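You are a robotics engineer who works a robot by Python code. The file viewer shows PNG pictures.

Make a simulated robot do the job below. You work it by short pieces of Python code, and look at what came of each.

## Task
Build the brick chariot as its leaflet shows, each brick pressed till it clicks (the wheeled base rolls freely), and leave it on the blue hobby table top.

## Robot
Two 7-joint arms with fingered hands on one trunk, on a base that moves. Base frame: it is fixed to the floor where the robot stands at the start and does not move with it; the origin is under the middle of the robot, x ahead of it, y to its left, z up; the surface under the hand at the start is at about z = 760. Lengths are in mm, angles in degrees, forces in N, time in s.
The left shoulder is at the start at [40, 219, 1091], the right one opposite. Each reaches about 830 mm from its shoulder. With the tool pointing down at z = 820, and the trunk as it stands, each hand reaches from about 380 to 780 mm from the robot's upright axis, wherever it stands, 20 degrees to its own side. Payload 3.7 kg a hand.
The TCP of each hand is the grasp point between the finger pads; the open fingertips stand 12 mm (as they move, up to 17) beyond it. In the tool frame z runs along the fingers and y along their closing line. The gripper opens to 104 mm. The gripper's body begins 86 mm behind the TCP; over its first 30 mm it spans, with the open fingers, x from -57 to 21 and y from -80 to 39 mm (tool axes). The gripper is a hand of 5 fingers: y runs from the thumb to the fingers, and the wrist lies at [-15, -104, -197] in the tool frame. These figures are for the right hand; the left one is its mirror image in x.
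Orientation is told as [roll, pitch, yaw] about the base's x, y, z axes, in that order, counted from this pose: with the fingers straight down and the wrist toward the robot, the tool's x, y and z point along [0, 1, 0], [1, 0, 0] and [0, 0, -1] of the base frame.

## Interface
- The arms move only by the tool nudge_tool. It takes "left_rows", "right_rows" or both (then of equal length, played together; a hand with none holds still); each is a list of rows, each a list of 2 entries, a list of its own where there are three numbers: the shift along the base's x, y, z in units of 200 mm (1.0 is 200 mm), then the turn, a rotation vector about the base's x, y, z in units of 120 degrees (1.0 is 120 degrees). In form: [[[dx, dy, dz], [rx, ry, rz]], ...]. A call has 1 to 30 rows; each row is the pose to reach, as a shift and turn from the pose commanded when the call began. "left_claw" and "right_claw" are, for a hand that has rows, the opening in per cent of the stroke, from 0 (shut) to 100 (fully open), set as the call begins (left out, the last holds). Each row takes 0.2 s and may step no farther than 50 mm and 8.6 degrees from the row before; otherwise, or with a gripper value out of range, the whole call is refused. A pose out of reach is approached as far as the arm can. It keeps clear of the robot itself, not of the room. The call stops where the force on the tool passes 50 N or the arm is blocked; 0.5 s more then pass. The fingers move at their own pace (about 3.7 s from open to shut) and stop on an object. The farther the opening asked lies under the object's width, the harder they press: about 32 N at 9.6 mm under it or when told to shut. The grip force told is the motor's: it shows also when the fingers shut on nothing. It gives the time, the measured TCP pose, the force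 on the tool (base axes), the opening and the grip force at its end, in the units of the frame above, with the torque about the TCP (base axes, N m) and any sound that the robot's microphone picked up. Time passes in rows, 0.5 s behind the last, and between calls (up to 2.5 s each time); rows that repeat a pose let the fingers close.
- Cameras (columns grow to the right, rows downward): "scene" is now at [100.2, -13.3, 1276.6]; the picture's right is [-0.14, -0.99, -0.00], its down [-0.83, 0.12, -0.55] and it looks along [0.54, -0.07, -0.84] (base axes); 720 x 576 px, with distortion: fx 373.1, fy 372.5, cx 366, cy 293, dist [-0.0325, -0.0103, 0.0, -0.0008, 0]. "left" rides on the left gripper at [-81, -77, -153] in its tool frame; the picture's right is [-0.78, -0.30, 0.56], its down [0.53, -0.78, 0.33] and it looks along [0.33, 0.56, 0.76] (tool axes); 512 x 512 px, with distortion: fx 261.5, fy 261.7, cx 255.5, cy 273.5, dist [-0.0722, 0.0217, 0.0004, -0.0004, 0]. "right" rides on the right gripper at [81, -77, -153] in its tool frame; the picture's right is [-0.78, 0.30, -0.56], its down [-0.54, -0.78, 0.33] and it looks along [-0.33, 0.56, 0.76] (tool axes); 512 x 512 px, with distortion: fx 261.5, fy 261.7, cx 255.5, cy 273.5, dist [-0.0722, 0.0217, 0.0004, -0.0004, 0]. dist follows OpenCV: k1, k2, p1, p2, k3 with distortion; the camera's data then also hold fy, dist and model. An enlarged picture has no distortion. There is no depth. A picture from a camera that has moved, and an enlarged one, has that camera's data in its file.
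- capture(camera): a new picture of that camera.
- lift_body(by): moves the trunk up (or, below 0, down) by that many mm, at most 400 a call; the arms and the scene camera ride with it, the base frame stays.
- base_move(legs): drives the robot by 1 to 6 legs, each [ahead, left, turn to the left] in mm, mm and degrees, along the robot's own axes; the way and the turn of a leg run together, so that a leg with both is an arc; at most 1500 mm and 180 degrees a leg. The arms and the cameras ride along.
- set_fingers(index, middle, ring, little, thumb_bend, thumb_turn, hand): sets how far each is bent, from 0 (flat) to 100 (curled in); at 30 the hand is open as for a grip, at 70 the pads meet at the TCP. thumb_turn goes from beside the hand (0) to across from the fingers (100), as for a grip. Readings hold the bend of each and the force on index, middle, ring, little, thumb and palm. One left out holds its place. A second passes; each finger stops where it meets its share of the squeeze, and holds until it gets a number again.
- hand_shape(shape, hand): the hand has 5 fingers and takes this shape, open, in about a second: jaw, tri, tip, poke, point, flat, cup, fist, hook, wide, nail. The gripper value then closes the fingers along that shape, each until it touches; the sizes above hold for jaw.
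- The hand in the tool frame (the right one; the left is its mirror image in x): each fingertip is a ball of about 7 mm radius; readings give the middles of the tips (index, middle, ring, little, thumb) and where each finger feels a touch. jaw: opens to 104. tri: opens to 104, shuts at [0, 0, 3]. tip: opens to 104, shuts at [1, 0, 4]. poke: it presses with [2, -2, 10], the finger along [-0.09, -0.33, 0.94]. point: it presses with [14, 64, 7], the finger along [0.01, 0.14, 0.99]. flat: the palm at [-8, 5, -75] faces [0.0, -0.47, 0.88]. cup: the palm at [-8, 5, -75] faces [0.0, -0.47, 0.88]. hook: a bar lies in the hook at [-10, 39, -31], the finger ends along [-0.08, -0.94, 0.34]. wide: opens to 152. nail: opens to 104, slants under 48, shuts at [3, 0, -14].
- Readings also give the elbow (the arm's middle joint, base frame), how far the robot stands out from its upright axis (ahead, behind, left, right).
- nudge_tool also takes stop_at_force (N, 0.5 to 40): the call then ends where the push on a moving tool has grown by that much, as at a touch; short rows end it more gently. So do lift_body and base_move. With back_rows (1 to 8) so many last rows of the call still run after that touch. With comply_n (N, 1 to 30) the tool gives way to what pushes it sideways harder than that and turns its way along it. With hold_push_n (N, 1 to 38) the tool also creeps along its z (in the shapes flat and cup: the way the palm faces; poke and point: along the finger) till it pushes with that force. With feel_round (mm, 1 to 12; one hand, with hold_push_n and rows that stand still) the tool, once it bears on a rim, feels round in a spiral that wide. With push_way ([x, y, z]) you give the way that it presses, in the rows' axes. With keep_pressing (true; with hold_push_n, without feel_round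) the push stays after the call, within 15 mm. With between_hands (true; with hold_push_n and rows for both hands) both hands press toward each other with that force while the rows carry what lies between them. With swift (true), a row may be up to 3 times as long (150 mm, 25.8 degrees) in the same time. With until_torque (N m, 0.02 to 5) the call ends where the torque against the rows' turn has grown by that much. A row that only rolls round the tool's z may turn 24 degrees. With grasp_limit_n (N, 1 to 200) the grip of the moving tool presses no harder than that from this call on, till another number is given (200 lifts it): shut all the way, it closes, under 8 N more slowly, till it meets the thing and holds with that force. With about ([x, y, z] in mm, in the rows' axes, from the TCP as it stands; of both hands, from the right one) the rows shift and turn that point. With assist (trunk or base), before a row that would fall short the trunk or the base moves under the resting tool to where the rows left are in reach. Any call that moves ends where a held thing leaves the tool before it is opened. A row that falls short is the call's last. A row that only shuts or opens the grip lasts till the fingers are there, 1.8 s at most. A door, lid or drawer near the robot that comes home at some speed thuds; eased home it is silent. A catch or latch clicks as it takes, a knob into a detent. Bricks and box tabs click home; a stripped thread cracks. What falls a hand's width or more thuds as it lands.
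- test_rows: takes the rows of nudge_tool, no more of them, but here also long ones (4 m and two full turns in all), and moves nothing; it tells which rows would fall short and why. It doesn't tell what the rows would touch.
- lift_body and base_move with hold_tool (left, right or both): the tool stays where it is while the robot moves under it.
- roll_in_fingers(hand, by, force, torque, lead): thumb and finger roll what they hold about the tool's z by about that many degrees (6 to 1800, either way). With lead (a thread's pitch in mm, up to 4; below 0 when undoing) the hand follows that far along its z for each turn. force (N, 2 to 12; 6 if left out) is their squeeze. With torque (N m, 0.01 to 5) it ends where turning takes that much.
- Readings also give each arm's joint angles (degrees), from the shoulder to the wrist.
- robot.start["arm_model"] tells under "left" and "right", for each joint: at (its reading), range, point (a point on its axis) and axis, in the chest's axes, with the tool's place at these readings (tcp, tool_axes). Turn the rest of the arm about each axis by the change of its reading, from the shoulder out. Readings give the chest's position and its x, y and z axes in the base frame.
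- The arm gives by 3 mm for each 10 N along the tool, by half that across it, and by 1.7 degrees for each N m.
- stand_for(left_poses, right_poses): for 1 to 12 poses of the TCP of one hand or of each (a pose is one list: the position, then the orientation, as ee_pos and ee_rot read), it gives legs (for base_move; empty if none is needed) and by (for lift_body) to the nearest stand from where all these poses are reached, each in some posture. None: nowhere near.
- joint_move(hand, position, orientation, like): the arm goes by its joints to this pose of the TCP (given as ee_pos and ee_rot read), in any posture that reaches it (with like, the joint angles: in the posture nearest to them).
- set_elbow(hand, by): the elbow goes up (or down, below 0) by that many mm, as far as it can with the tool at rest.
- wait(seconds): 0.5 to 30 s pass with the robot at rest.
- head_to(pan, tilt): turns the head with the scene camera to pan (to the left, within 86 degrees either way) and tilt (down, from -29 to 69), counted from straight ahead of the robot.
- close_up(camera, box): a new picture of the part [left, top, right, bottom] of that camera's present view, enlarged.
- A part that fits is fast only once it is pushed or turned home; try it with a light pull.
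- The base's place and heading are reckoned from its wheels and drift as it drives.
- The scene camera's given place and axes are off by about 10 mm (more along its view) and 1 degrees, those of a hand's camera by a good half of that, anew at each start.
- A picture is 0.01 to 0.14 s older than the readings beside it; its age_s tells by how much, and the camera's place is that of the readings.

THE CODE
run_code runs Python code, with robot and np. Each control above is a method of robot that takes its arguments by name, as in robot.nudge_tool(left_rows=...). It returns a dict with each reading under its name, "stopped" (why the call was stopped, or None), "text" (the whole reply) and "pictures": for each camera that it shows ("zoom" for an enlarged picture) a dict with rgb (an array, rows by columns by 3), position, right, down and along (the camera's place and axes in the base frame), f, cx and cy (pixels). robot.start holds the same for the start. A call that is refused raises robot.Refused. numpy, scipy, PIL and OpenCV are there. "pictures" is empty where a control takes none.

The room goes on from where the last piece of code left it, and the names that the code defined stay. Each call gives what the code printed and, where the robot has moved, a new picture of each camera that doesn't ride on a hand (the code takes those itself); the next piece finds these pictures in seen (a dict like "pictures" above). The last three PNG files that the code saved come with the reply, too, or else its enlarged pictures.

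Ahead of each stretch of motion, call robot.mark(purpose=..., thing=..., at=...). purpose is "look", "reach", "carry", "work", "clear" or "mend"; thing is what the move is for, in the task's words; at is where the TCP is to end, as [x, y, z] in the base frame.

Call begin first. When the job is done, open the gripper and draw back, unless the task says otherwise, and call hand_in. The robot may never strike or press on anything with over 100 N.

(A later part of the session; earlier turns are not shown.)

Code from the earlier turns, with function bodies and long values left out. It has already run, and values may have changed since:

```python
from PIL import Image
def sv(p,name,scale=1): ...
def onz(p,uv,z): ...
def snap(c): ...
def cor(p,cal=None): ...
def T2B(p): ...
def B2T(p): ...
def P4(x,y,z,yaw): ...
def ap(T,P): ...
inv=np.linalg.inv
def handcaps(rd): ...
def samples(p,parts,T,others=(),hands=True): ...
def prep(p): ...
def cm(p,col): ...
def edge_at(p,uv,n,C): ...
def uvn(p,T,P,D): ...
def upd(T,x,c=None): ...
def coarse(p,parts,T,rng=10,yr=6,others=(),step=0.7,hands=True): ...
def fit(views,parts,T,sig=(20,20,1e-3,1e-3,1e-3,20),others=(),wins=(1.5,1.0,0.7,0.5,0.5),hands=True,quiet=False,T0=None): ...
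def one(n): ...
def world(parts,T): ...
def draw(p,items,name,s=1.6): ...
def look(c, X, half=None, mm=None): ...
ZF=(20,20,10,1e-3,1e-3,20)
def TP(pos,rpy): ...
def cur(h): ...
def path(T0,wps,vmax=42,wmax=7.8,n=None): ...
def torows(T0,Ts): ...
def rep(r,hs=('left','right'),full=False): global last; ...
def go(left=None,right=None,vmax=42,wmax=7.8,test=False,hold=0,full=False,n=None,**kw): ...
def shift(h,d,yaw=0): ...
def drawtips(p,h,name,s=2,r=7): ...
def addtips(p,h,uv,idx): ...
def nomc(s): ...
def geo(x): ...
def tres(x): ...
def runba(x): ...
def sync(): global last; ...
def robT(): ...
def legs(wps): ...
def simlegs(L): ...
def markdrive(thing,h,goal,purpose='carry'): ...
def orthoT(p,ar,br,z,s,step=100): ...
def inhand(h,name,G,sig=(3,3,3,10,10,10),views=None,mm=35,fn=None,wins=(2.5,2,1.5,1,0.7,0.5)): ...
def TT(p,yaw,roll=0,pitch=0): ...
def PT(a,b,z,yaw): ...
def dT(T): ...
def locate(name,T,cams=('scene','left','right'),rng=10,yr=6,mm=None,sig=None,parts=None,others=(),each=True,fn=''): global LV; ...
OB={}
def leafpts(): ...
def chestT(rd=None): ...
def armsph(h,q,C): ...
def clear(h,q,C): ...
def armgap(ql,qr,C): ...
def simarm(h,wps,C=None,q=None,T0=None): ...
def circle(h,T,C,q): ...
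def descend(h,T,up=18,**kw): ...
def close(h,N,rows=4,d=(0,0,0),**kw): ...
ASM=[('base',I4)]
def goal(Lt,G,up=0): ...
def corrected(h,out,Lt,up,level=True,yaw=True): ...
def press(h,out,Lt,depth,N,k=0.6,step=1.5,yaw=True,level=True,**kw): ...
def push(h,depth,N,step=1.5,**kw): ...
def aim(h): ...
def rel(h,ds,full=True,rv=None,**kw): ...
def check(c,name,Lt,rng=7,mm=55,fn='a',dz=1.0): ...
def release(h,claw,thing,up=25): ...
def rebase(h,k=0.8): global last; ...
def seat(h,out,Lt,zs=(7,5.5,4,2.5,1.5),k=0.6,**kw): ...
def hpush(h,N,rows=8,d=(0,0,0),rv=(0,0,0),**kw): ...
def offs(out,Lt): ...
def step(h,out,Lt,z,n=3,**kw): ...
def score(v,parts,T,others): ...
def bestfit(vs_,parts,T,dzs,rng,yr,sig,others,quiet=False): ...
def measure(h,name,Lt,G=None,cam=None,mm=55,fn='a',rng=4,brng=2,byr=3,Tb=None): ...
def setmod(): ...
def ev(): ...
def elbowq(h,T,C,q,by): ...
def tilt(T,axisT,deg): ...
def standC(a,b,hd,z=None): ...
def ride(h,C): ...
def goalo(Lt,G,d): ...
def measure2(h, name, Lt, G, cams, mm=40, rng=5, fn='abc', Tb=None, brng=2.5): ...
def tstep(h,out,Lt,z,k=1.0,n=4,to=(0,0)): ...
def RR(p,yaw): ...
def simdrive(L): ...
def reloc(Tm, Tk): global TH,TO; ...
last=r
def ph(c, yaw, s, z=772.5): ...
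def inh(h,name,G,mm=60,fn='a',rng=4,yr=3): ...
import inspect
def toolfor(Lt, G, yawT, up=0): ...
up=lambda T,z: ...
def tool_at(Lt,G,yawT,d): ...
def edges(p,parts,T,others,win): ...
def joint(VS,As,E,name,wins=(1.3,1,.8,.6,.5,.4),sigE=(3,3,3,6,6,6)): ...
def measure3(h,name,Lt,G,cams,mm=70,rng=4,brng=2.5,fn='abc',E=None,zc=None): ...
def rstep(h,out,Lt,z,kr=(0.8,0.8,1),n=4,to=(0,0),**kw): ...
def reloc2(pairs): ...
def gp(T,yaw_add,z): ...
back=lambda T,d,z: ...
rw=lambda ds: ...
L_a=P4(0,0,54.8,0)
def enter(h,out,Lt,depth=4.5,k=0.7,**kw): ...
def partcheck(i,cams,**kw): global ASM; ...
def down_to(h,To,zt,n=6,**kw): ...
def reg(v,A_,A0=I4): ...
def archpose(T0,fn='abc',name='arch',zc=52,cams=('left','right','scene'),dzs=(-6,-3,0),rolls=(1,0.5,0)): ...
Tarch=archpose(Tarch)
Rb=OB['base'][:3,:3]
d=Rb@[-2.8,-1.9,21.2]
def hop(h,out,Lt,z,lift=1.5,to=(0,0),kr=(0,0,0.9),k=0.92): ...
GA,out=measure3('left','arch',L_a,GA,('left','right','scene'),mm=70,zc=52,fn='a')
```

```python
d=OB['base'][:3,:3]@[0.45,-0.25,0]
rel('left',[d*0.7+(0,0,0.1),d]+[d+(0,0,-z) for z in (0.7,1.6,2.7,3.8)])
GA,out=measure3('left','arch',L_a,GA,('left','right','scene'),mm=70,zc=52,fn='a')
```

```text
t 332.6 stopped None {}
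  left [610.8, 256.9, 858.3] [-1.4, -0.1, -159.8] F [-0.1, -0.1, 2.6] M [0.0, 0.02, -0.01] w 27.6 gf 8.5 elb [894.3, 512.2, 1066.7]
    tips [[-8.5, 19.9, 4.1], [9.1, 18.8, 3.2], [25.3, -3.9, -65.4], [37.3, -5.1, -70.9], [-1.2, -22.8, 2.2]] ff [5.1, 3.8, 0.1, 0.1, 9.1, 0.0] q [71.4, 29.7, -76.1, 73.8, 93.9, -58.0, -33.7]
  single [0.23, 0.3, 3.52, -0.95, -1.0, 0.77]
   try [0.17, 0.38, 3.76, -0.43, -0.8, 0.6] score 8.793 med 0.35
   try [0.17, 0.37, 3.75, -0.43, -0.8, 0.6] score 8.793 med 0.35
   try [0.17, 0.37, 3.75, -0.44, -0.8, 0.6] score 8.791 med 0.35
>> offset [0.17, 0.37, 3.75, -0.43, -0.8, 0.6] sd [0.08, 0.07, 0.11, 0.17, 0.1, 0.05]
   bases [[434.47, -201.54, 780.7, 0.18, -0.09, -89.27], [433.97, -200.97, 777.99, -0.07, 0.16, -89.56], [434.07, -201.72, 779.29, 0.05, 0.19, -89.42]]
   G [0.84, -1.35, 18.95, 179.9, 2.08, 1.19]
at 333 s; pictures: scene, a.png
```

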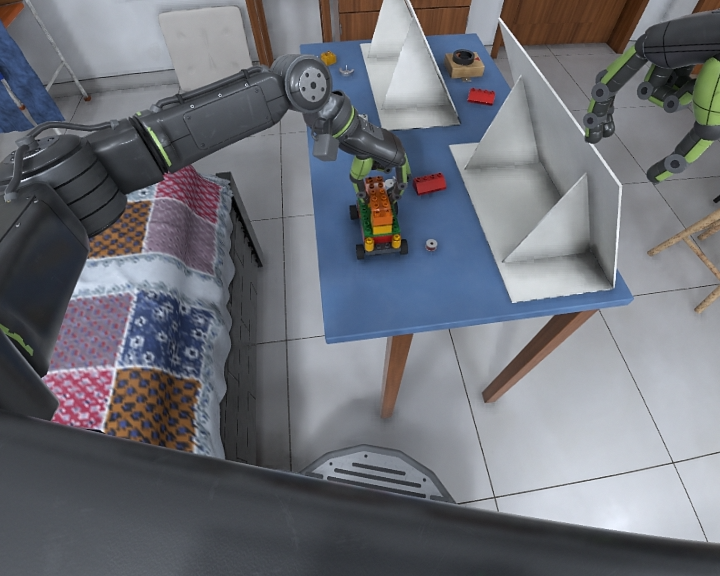

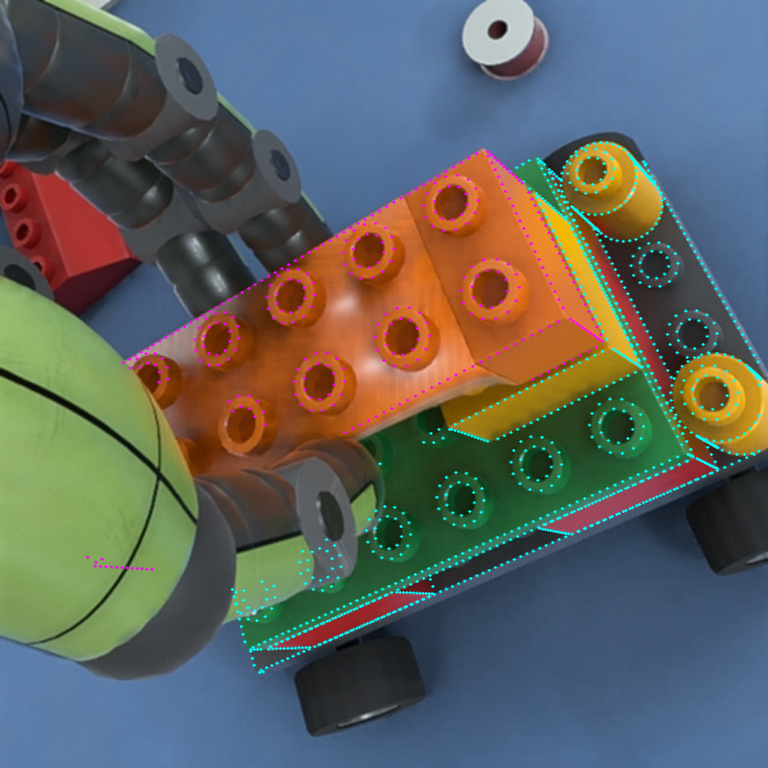

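```python
dy=-OB['base'][:3,1]
rel('left',[dy*0.2+(0,0,0.6),dy*0.5+(0,0,0.9),dy*0.8+(0,0,0.9),dy*0.9+(0,0,0.3),dy*0.8+(0,0,-0.5)],rv=(0,0,-0.7))
GA,out=measure3('left','arch',L_a,GA,('left','right','scene'),mm=70,zc=52,fn='a')
```

```text
t 333.8 stopped None {}
  left [609.9, 256.8, 858.8] [-1.2, -0.1, -160.4] F [0.4, 1.0, 5.2] M [0.06, -0.03, 0.01] w 27.4 gf 8.7 elb [894.1, 505.4, 1062.7]
    tips [[-8.7, 18.4, 4.4], [9.1, 18.8, 3.2], [25.3, -3.9, -65.4], [37.3, -5.1, -70.9], [0.4, -22.4, 2.7]] ff [4.9, 3.5, 0.0, 0.1, 9.7, 0.1] q [71.3, 29.3, -76.1, 73.3, 94.2, -58.3, -34.6]
  single [0.29, -0.19, 3.01, -0.51, -0.5, 0.14]
   try [0.24, -0.02, 3.2, 0.18, -0.39, 0.04] score 8.704 med 0.36
   try [0.24, -0.02, 3.2, 0.18, -0.39, 0.04] score 8.704 med 0.36
   try [0.24, -0.03, 3.2, 0.18, -0.39, 0.04] score 8.704 med 0.36
>> offset [0.24, -0.03, 3.2, 0.18, -0.39, 0.04] sd [0.08, 0.07, 0.11, 0.17, 0.1, 0.05]
   bases [[433.88, -199.52, 779.48, 0.18, 0.0, -89.67], [434.1, -200.96, 777.93, -0.12, 0.15, -89.52], [434.13, -201.58, 779.29, 0.06, 0.17, -89.38]]
   G [0.85, -1.65, 18.95, -179.53, 1.72, 1.52]
at 334 s; pictures: scene, a.png
```

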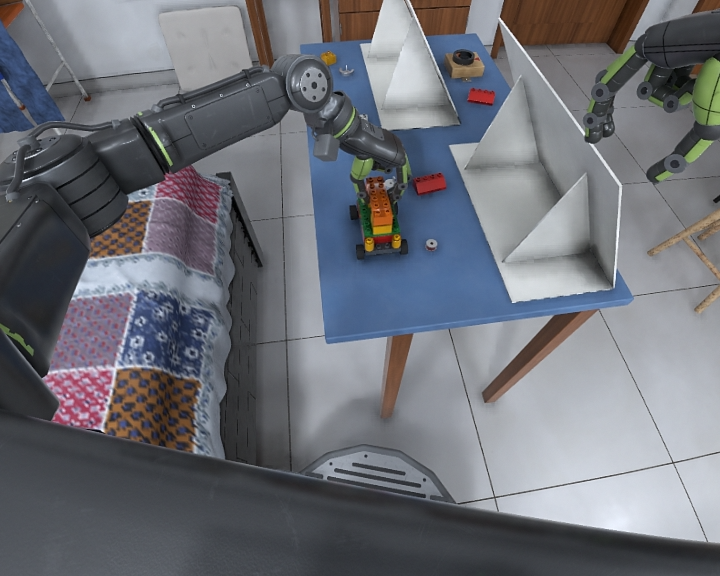

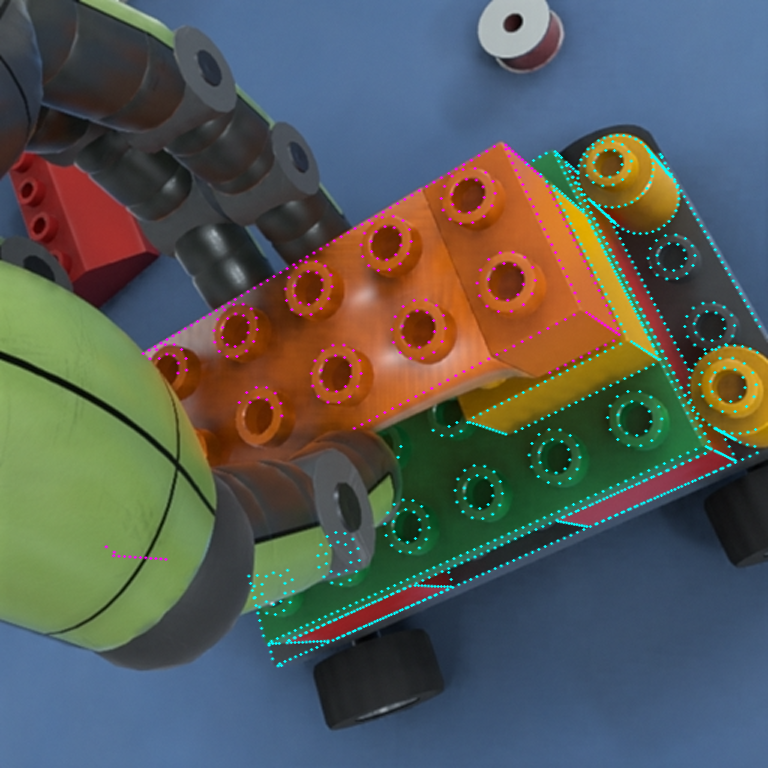

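```python
robot.mark(purpose='reach',thing='orange arch',at=(cur('left')[:3,3]+[0,0,17]).round(1).tolist())
rel('left',[(0,0,1.5),(0,0,2.6),(0,0,3.2),(0,0,8),(0,0,18),(0,0,26)],full=False,left_claw=37)
close('left',30,rows=4)
_,out=measure3('left','arch',L_a,GA,('left','right','scene'),mm=70,zc=52,fn='ac',E=P4(0.2,0,58,0))
TL=ap(inv(out[0][0])@cur('left'),last['left_fingertips']);print('tips local',TL.round(1))
```

```text
t 335.4 stopped None {}
  left [608.9, 257.6, 880.1] [-1.3, 0.0, -160.3] F [-0.2, 0.2, -0.1] M [0.01, 0.0, -0.03] w 38.2 gf 0.1 elb [895.3, 506.5, 1071.7]
t 337.9 stopped None {'left_mean force': [0.18, 0.09, -0.05], 'right_mean force': [0.04, 0.11, -0.13]}
  left [609.0, 257.5, 880.0] [-1.3, 0.0, -160.3] F [-1.0, 0.4, 0.2] M [-0.01, 0.02, 0.0] w 0.0 gf 2.9 elb [895.3, 506.5, 1071.7]
    tips [[-9.1, 3.8, 4.0], [8.6, 4.6, 3.2], [24.8, -6.7, -60.5], [35.4, -8.3, -67.7], [0.0, -3.0, 1.7]] ff [0.0, 0.0, 0.0, 0.1, 0.0, 0.0] q [73.3, 29.7, -75.1, 74.6, 94.5, -60.5, -32.8]
  single [0.14, -0.09, 3.23, -0.38, -0.37, 0.04]
   try [0.14, -0.02, 3.17, 0.25, -0.37, -0.01] score 8.830 med 0.37
   try [0.14, -0.02, 3.17, 0.25, -0.37, -0.01] score 8.830 med 0.37
   try [0.14, -0.02, 3.16, 0.25, -0.37, -0.01] score 8.829 med 0.37
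>> offset [0.14, -0.02, 3.17, 0.25, -0.37, -0.01] sd [0.08, 0.06, 0.11, 0.16, 0.1, 0.05]
   bases [[433.64, -200.64, 780.73, 0.23, -0.03, -89.32], [433.7, -200.09, 778.66, -0.1, 0.22, -89.47], [434.09, -201.4, 779.17, 0.07, 0.2, -89.37]]
   G [0.82, -2.63, 42.31, -179.51, 1.75, 1.24]
tips local [[ -8.7  -6.5  96.5]
 [  9.   -6.9  96.9]
 [ 26.5   5.  160.2]
 [ 37.2   6.8 167.1]
 [  0.3   0.5  98.6]]
at 338 s; pictures: scene, a.png, c.png
```

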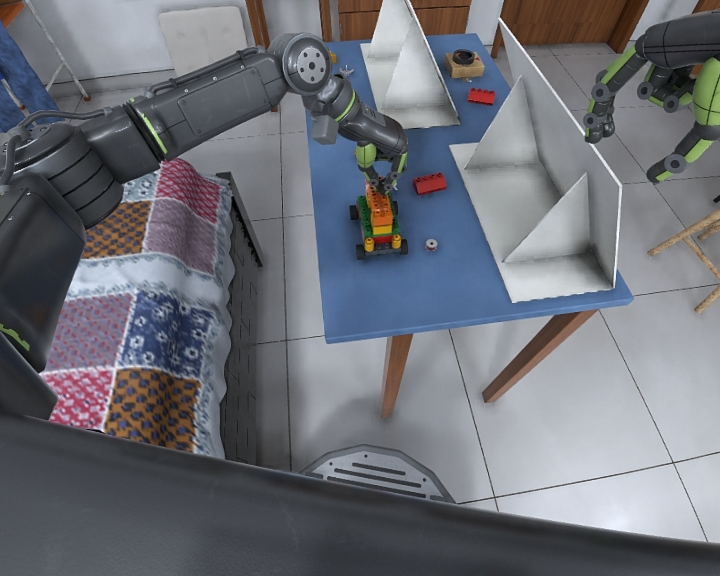

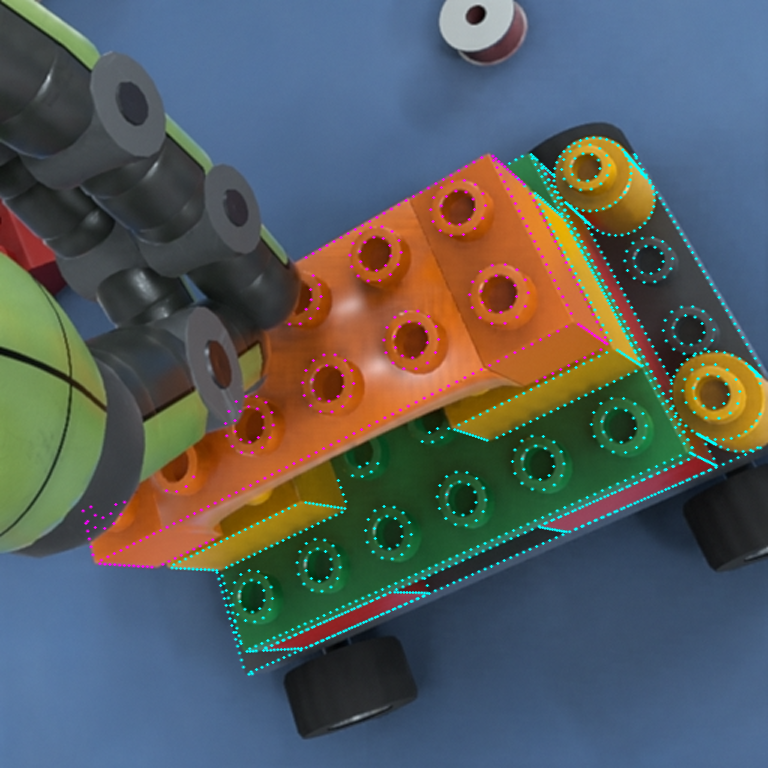

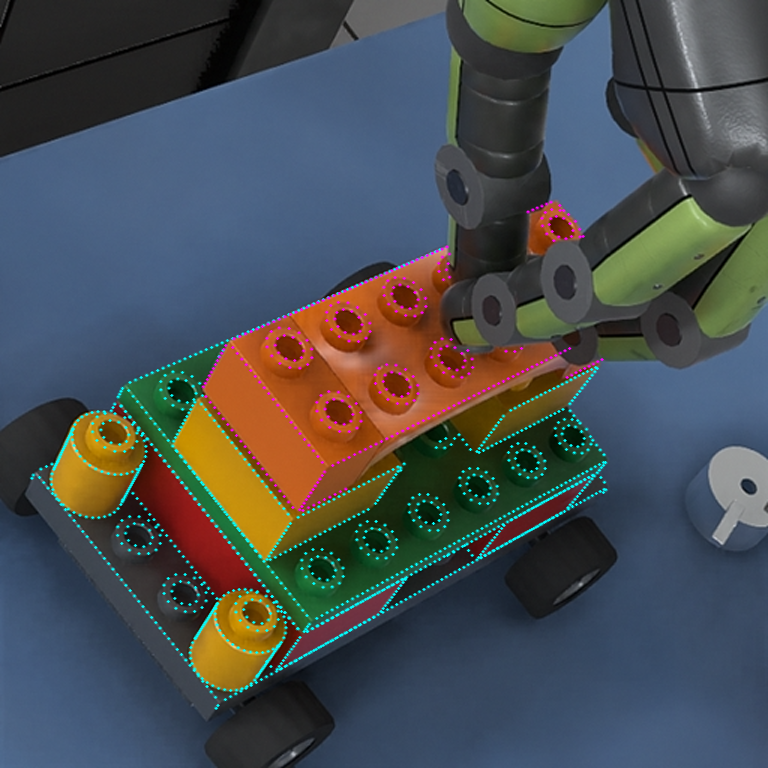

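```python
robot.mark(purpose='work',thing='orange arch',at=(cur('left')[:3,3]-[0,0,11]).round(1).tolist())
d=OB['base'][:3,:3]@[0,5.8,0]
rel('left',[d*.55+(0,0,-2),d+(0,0,-5),d+(0,0,-7.5),d+(0,0,-9.5)])
r=hpush('left',24,rows=9)
_,out=measure3('left','arch',L_a,GA,('left','right','scene'),mm=70,zc=52,fn='abc',E=P4(0.2,0,55.5,0))
```

```text
t 339.2 stopped None {}
  left [615.8, 259.1, 873.6] [-1.2, 0.0, -160.3] F [1.5, -0.2, 2.8] M [-0.02, -0.01, -0.01] w 0.0 gf 23.0 elb [902.5, 509.0, 1070.3]
    tips [[-9.0, 2.0, 4.4], [8.6, 4.6, 3.2], [24.5, -6.6, -61.0], [37.7, -6.3, -67.0], [-0.2, -3.6, 2.1]] ff [0.0, 0.0, 0.0, 0.0, 5.6, 0.0] q [72.3, 30.6, -75.0, 75.0, 94.4, -60.1, -33.5]
t 341.5 stopped None {'left_mean force': [0.83, 0.37, 18.63], 'right_mean force': [-0.05, 0.13, 0.0], 'heard': 'click'}
  left [613.2, 256.0, 867.4] [-0.7, -0.7, -160.2] F [1.3, 0.2, 23.7] M [-0.05, 0.0, -0.05] w 0.0 gf 9.0 elb [897.1, 509.1, 1061.6]
    tips [[-7.7, -1.2, 2.7], [9.0, 2.3, 2.2], [23.6, -7.6, -58.7], [35.6, -8.6, -65.2], [1.0, -0.1, 0.7]] ff [0.0, 0.0, 0.0, 0.1, 0.0, 0.1] q [71.2, 30.1, -74.5, 73.8, 94.1, -58.9, -35.0]
  single [0.22, -0.15, 0.02, -1.13, -0.71, 0.16]
   try [0.14, -0.03, -0.13, -0.21, -0.35, -0.04] score 8.752 med 0.37
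   try [0.14, -0.03, -0.13, -0.21, -0.34, -0.04] score 8.752 med 0.37
   try [0.14, -0.03, -0.13, -0.21, -0.34, -0.04] score 8.752 med 0.37
>> offset [0.14, -0.03, -0.13, -0.21, -0.35, -0.04] sd [0.08, 0.07, 0.12, 0.17, 0.12, 0.06]
   bases [[434.81, -202.12, 780.88, 0.21, -0.14, -89.27], [434.69, -203.42, 778.94, -0.07, -0.07, -89.46], [434.04, -203.02, 778.99, 0.12, 0.11, -89.35]]
   G [-0.34, 1.2, 31.87, -179.09, 1.12, 1.35]
at 342 s; pictures: scene, a.png, b.png, c.png
```

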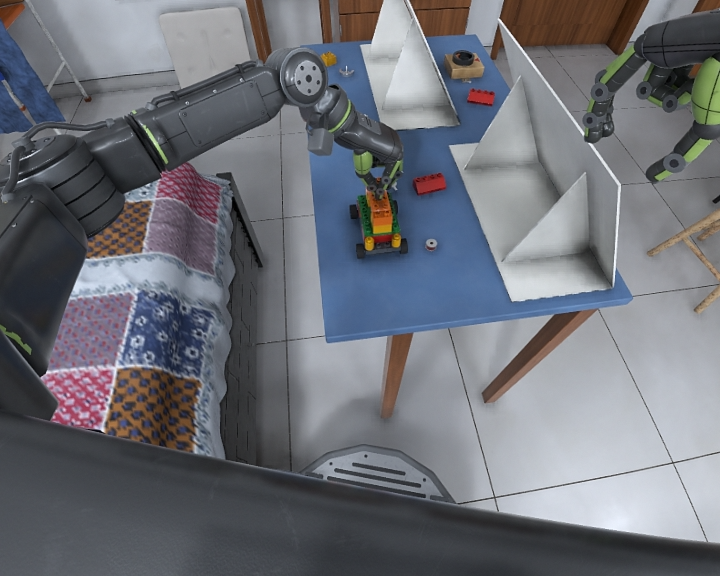

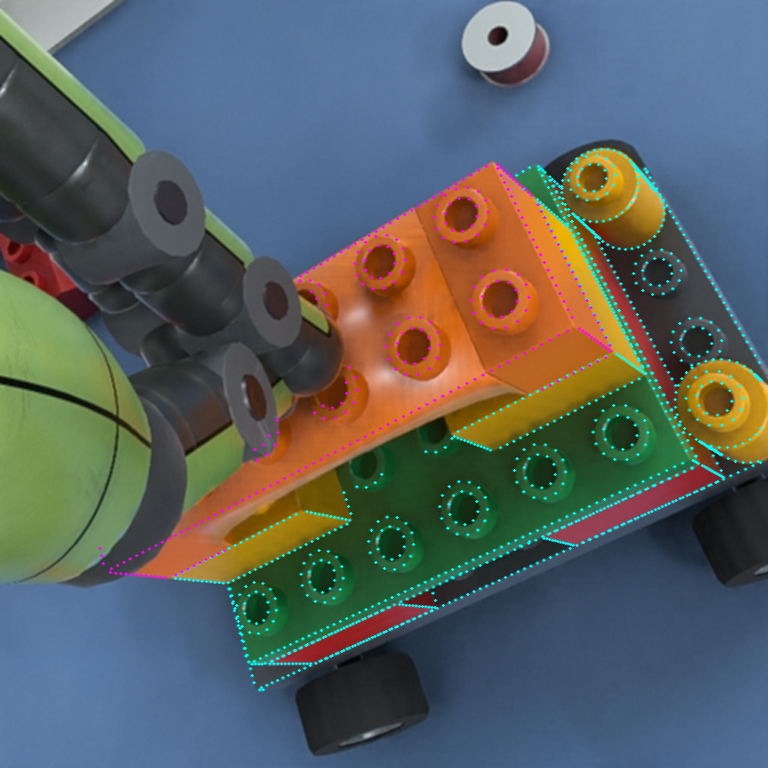

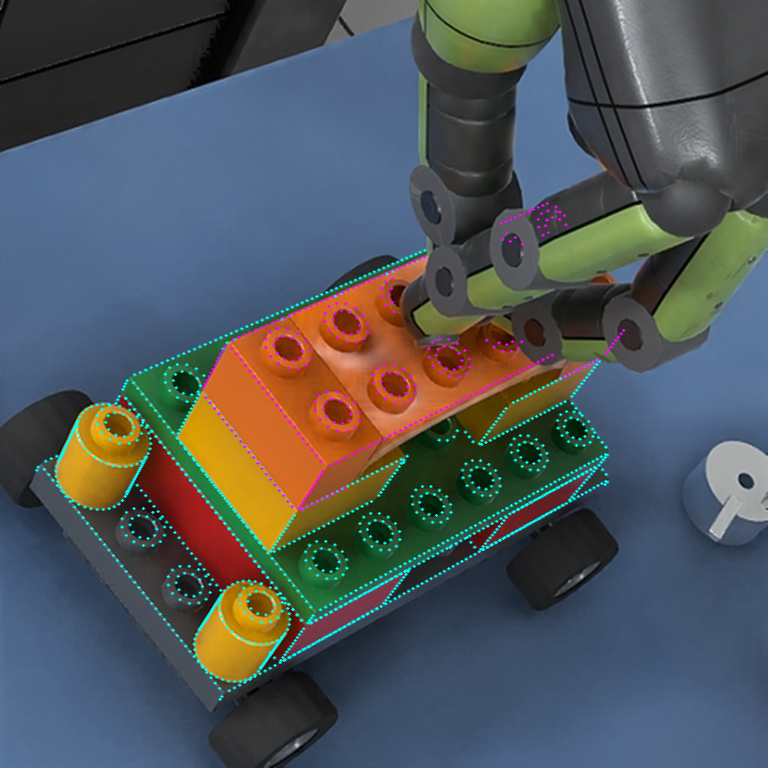

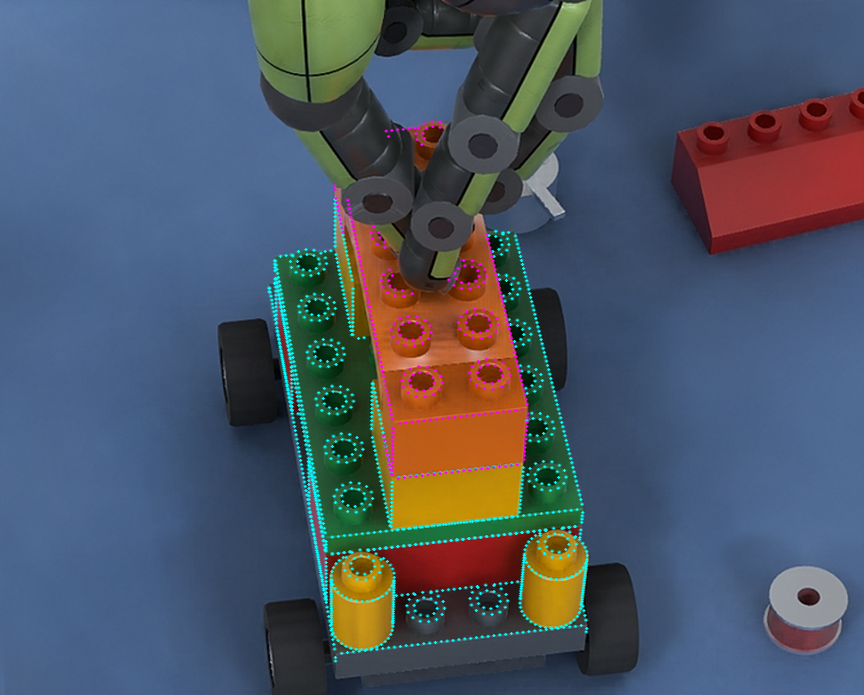

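```python
ASM.append(('arch',L_a))
robot.mark(purpose='clear',thing='orange arch',at=(cur('left')[:3,3]+[0,0,60]).round(1).tolist())
rel('left',[(0,0,5),(0,0,10),(0,0,15),(0,0,24),(0,0,45),(0,0,65),(0,0,75)],full=False)
OB['base']=locate('base',OB['base'],cams=('scene',),rng=6,yr=1.5,mm=90,parts=ASM,fn='a')
OB['white']=locate('white',OB['white'],cams=('scene',),rng=6,yr=3,fn='b')
for st,z in [((500,275,-135),1080),((500,275,-135),1151),((520,265,-135),1151),((520,265,-135),1080),((530,260,-125),1080),((530,260,-125),1040),((520,265,-145),1080)]:
    C=standC(*st,z);print(st,z,B2T(ride('left',C)[:3,3]).round(),B2T(ride('right',C)[:3,3]).round(),round(clear('right',last['right_joint angles'],C)))
    ql=simarm('left',[TT((440,-480,880),-110),TT((423,-544,770),-95.8)],C,T0=ride('left',C))
    ql=simarm('left',[TT((564,-500,766),-84.5)],C,q=ql,T0=TT((423,-544,770),-95.8))
print(last['stands out'])
```

```text
t 343.5 stopped None {}
  left [614.4, 257.8, 927.9] [-1.4, 0.1, -160.3] F [-0.6, -0.7, -0.3] M [0.0, -0.02, -0.01] w 0.0 gf 2.9 elb [904.4, 502.6, 1093.1]
arch [611.26, 258.07, 780.8, -0.0, -0.0, -71.55] inl 1548/1842 med 0.43 sd [0.02, 0.03, 0.0, 0.0, 0.0, 0.03]
   in T [434.19, -200.64, 780.8, -0.0, -0.0, -89.4]
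white [719.84, -64.37, 760.0, -0.0, -0.0, 12.6] inl 221/397 med 0.28 sd [0.06, 0.1, 0.0, 0.0, 0.0, 0.16]
   in T [438.7, -540.84, 760.0, -0.0, -0.0, -5.25]
(500, 275, -135) 1080 [ 161. -174.  857.] [  95.  109. 1040.] 116
left err 0 clear -20 elbowT [ 634. -219. 1013.] q [ 72.  48. -77.  48.  54. -54.  49.]
left err 0 clear 64 elbowT [ 768. -191. 1035.] q [ 64.  73. -77.  77.  50. -58.  68.]
(500, 275, -135) 1151 [ 161. -174.  928.] [  95.  109. 1111.] 151
left err 0 clear -39 elbowT [ 607. -209. 1052.] q [ 65.  42. -76.  36.  54. -45.  47.]
left err 0 clear 64 elbowT [ 750. -193. 1077.] q [ 56.  68. -77.  69.  46. -49.  72.]
(520, 265, -135) 1151 [ 181. -184.  928.] [ 115.   99. 1111.] 136
left err 0 clear -35 elbowT [ 620. -218. 1051.] q [ 66.  41. -76.  38.  52. -46.  51.]
left err 0 clear 64 elbowT [ 763. -205. 1074.] q [ 56.  67. -77.  72.  44. -52.  75.]
(520, 265, -135) 1080 [ 181. -184.  857.] [ 115.   99. 1040.] 96
left err 0 clear -4 elbowT [ 645. -229. 1013.] q [ 72.  47. -77.  49.  52. -56.  52.]
left err 0 clear 64 elbowT [ 781. -204. 1033.] q [ 64.  72. -78.  79.  49. -60.  71.]
(530, 260, -125) 1080 [ 275. -241.  857.] [ 160.   26. 1040.] 25
left err 0 clear 48 elbowT [ 603. -197. 1015.] q [ 77.  22. -79.  24.  56. -51.  40.]
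left err 0 clear 64 elbowT [ 779. -196. 1017.] q [ 71.  54. -81.  70.  47. -62.  68.]
(530, 260, -125) 1040 [ 275. -241.  817.] [ 160.   26. 1000.] 1
left err 0 clear 48 elbowT [ 620. -205.  993.] q [ 80.  25. -79.  31.  56. -56.  42.]
left err 0 clear 64 elbowT [ 784. -198.  994.] q [ 76.  55. -81.  72.  50. -66.  66.]
(520, 265, -145) 1080 [ 109. -118.  857.] [  92.  172. 1040.] 168
left err 0 clear -38 elbowT [ 661. -248. 1025.] q [ 67.  65. -77.  62.  53. -56.  59.]
left err 0 clear 64 elbowT [ 775. -213. 1067.] q [ 59.  88. -79.  86.  51. -55.  77.]
[628.0, 351.0, 441.0, 543.0]
at 344 s; pictures: scene, a.png, b.png
```

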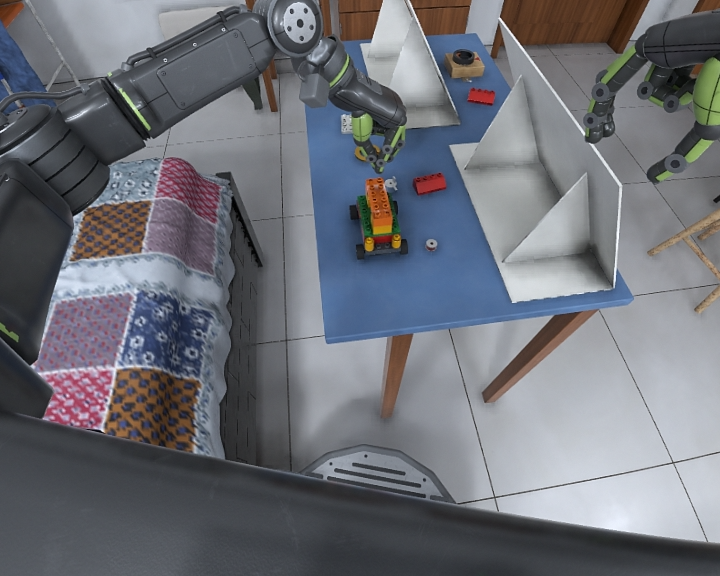

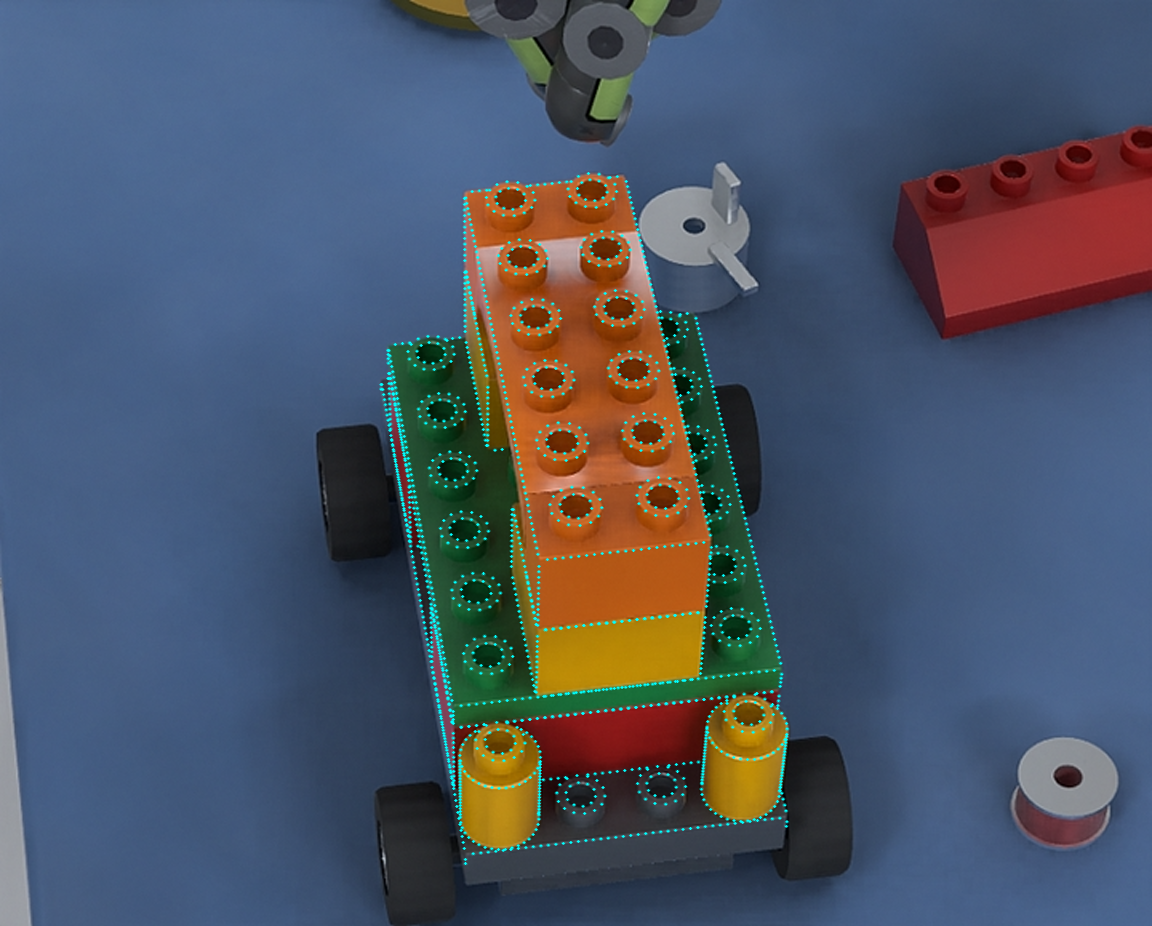

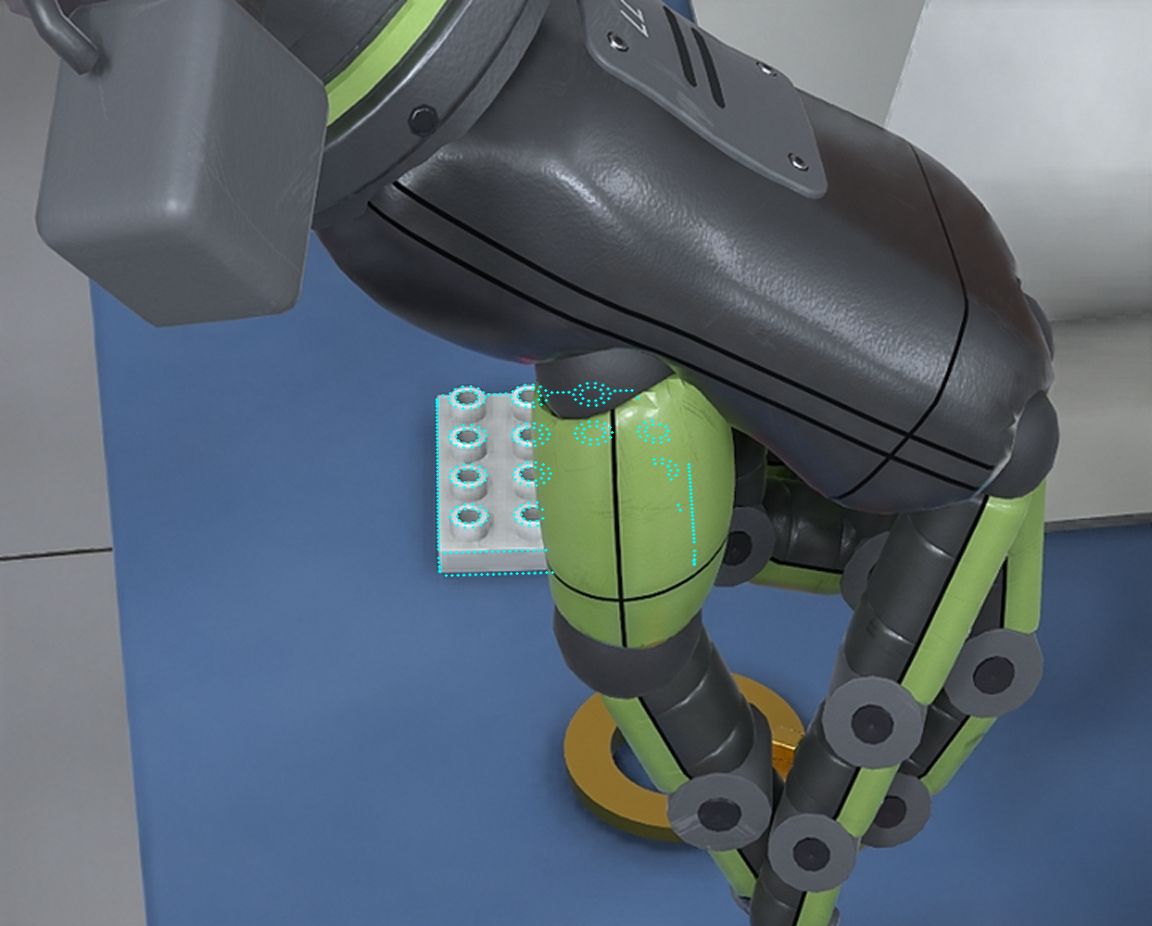

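```python
p=cor(snap('scene'));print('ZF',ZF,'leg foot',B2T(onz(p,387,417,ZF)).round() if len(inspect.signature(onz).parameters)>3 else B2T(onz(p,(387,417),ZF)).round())
Image.fromarray(np.array(orthoT(p,(200,1000),(-400,300),ZF,1.1))).save('a.png')
sv(snap('right'),'b.png',1.5);sv(snap('left'),'c.png',1.5)
for st in [(500,280,-137),(500,275,-140),(505,278,-142)]:
    C=standC(*st);print(st)
    ql=simarm('left',[cur('left')],C,T0=ride('left',C))
    ql=simarm('left',[TT((445,-480,880),-110),TT((425,-543,770),-95.5)],C,q=ql)
    ql=simarm('left',[TT((564,-500,766),-84.5)],C,q=ql,T0=TT((423,-544,770),-95.8))
    ql=simarm('left',[TT((540,-380,900),-120),TT((434,-220,862),-179)],C,q=ql,T0=TT((564,-500,766),-84.5))
    ql=simarm('left',[TT((380,-290,920),-175),TT((306,-310,780),-170)],C,q=ql,T0=TT((434,-220,862),-179))
```

```text
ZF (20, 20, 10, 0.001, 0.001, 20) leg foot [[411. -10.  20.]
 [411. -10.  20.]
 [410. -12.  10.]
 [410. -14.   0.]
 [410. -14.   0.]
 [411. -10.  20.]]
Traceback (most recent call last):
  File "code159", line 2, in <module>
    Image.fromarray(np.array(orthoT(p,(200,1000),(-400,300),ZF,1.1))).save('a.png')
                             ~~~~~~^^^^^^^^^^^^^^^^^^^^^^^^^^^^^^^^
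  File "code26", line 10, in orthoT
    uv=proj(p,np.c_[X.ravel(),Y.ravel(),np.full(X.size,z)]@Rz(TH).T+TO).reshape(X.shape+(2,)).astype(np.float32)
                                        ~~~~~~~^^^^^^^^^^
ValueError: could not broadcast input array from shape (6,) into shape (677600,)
at 344 s; pictures: none, as the robot has not moved
```

```python
Image.fromarray(np.array(orthoT(p,(200,1100),(-400,400),0,1.1))).save('a.png')
sv(snap('right'),'b.png',1.5);sv(snap('left'),'c.png',1.5)
for st in [(500,300,-140),(520,295,-140),(520,295,-148),(540,290,-135)]:
    C=standC(*st);print(st)
    ql=simarm('left',[cur('left')],C,T0=ride('left',C))
    ql=simarm('left',[TT((445,-480,880),-110),TT((425,-543,770),-95.5)],C,q=ql)
    ql=simarm('left',[TT((564,-500,766),-84.5)],C,q=ql,T0=TT((423,-544,770),-95.8))
    ql=simarm('left',[TT((540,-380,900),-120),TT((434,-220,862),-179)],C,q=ql,T0=TT((564,-500,766),-84.5))
    ql=simarm('left',[TT((380,-290,920),-175),TT((306,-310,780),-170)],C,q=ql,T0=TT((434,-220,862),-179))
```

```text
(500, 300, -140)
left err 0 clear -39 elbowT [ 821. -134. 1160.] q [ 64.  95. -71. 122.  99. -47. -15.]
left err 0 clear 50 elbowT [ 587. -195. 1051.] q [ 64.  46. -72.  31.  57. -43.  41.]
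left err 0 clear 64 elbowT [ 731. -181. 1082.] q [ 51.  72. -74.  65.  51. -46.  69.]
left err 0 clear 167 elbowT [ 805. -147. 1146.] q [ 53.  91. -72. 116.  95. -38. -20.]
left err 0 clear 44 elbowT [ 670. -191. 1054.] q [ 55.  60. -71.  81.  84. -40. -15.]
(520, 295, -140)
left err 0 clear -32 elbowT [ 827. -151. 1151.] q [ 65.  91. -71. 122.  95. -48. -10.]
left err 0 clear 50 elbowT [ 593. -198. 1051.] q [ 64.  43. -72.  29.  56. -43.  43.]
left err 0 clear 64 elbowT [ 743. -188. 1078.] q [ 52.  70. -74.  66.  49. -48.  71.]
left err 0 clear 167 elbowT [ 813. -161. 1136.] q [ 55.  87. -72. 116.  90. -39. -15.]
left err 0 clear 44 elbowT [ 674. -198. 1051.] q [ 56.  57. -72.  79.  82. -40. -13.]
(520, 295, -148)
left err 0 clear -38 elbowT [ 820. -144. 1185.] q [ 64. 106. -74. 126. 100. -42. -14.]
left err 0 clear 50 elbowT [ 616. -218. 1063.] q [ 59.  60. -74.  45.  57. -44.  53.]
left err 0 clear 64 elbowT [ 732. -202. 1112.] q [ 46.  83. -77.  72.  52. -42.  79.]
left err 0 clear 167 elbowT [ 794. -165. 1187.] q [ 44. 102. -70. 120.  97. -28. -18.]
left err 0 clear 44 elbowT [ 674. -211. 1066.] q [ 46.  69. -64.  87.  82. -37. -10.]
(540, 290, -135)
left err 0 clear -16 elbowT [ 831. -166. 1125.] q [ 68.  78. -70. 118.  90. -53.  -6.]
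left err 5 clear 53 elbowT [ 562. -177. 1054.] q [ 69.  27. -71.  10.  57. -39.  33.]
left err 0 clear 64 elbowT [ 752. -188. 1063.] q [ 58.  60. -76.  62.  46. -51.  70.]
left err 0 clear 167 elbowT [ 821. -170. 1110.] q [ 63.  76. -76. 112.  86. -44. -11.]
left err 0 clear 44 elbowT [ 673. -194. 1047.] q [ 63.  46. -77.  72.  83. -41. -14.]
at 344 s; pictures: a.png, b.png, c.png
```

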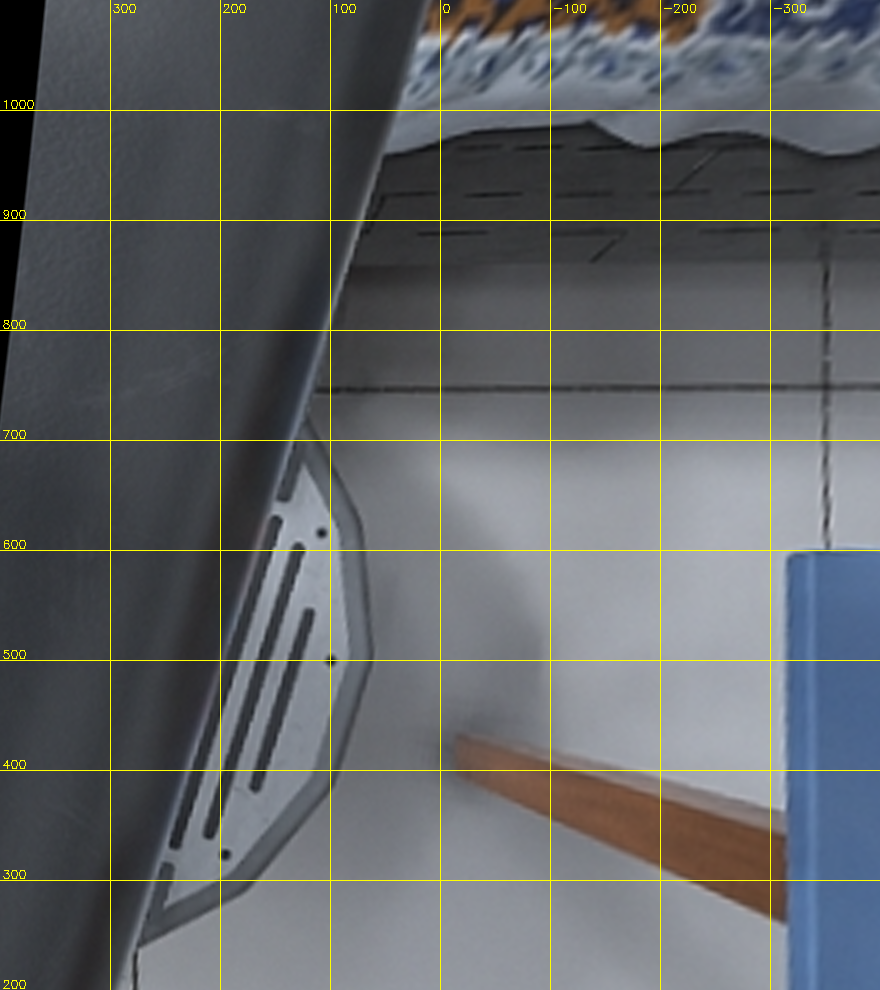

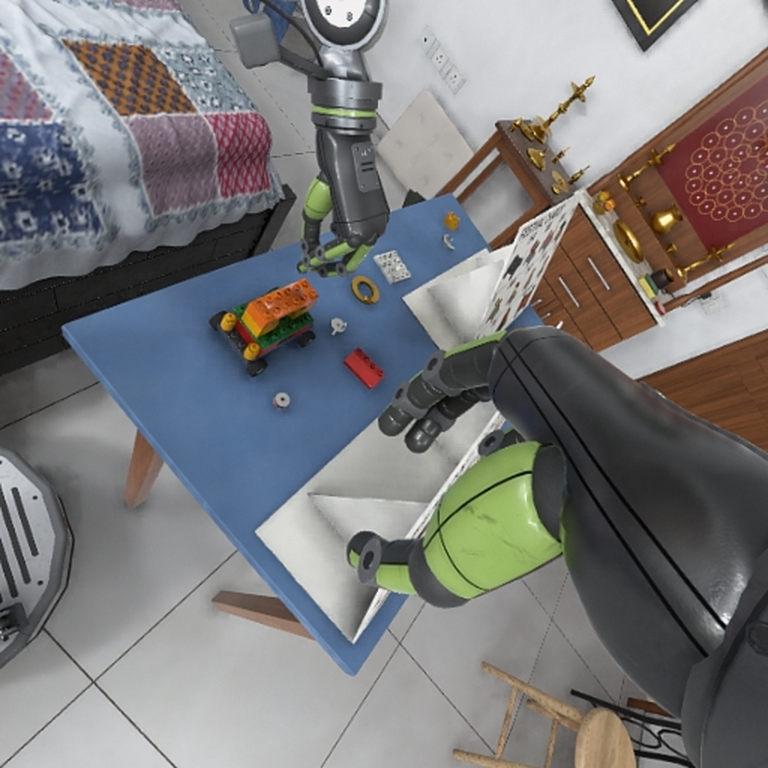

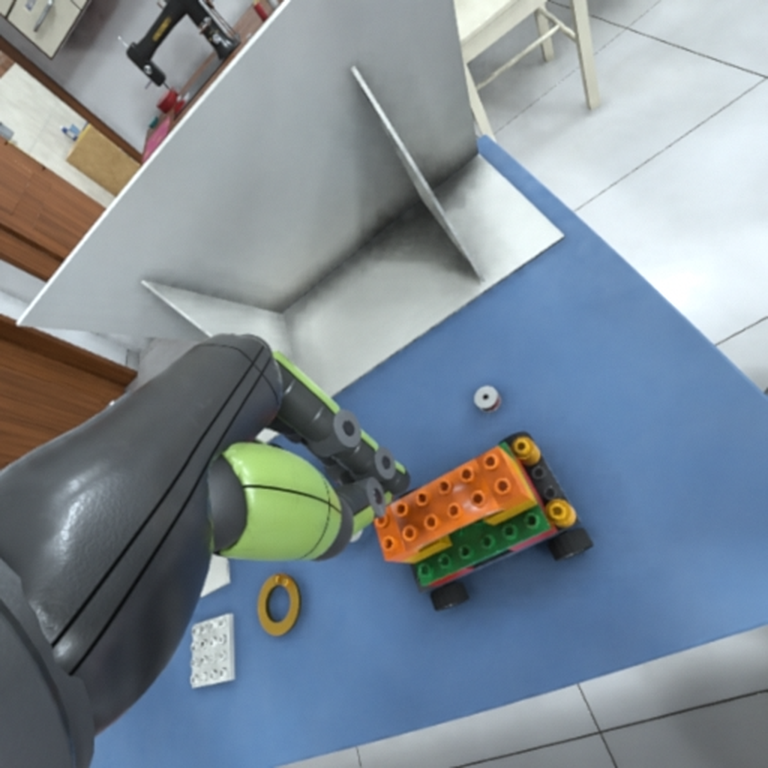

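```python
st=(508,294,-140);L=legs([st]);print(L)
robot.mark(purpose='reach',thing='white plate',at=T2B([425,-543,772]).round(1).tolist())
r=rep(robot.base_move(legs=L,hold_tool='left'));print(robT())
r=rep(robot.head_to(pan=46,tilt=48));sync()
Tb=locate('base',OB['base'],cams=('scene',),rng=14,yr=3,mm=110,parts=ASM,fn='a')
Tb2=locate('base',Tb,cams=('left',),rng=8,yr=1.5,mm=100,parts=ASM)
```

```text
[[68.5, 13.1, -32.6]]
t 348.9 stopped None {}
  left [610.1, 258.4, 927.6] [-1.0, 0.1, -160.9] F [-0.5, -0.5, 0.4] M [-0.01, -0.02, -0.01] w 0.0 gf 3.5 elb [958.9, 429.8, 1161.9]
  right [165.5, 498.7, 1109.3] [0.0, 0.1, -83.0] F [-0.1, 0.7, -0.2] M [0.0, 0.01, 0.01] w 48.2 gf 0.0 elb [5.4, 797.4, 1134.6]
[ 505.96896952  293.89419908 -140.65      ]
t 350.4 stopped None {}
  left [609.9, 258.4, 927.5] [-1.0, 0.1, -160.9] F [0.4, -0.3, -0.2] M [-0.03, -0.01, 0.01] w 0.0 gf 2.9 elb [958.9, 429.8, 1161.9]
  right [165.5, 498.6, 1109.3] [0.0, 0.1, -83.0] F [-0.1, -0.6, 0.0] M [-0.01, 0.02, -0.03] w 48.2 gf 0.1 elb [5.4, 797.4, 1134.6]
arch [612.45, 258.22, 780.8, -0.0, 0.0, -71.4] inl 1551/1869 med 0.44 sd [0.03, 0.04, 0.0, 0.0, 0.0, 0.04]
   in T [435.37, -200.86, 780.8, -0.0, 0.0, -89.25]
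arch [613.23, 257.54, 780.8, -0.0, 0.0, -71.38] inl 1429/1809 med 0.42 sd [0.03, 0.03, 0.0, 0.0, 0.0, 0.04]
   in T [435.9, -201.74, 780.8, -0.0, 0.0, -89.23]
at 350 s; pictures: scene, a.png
```

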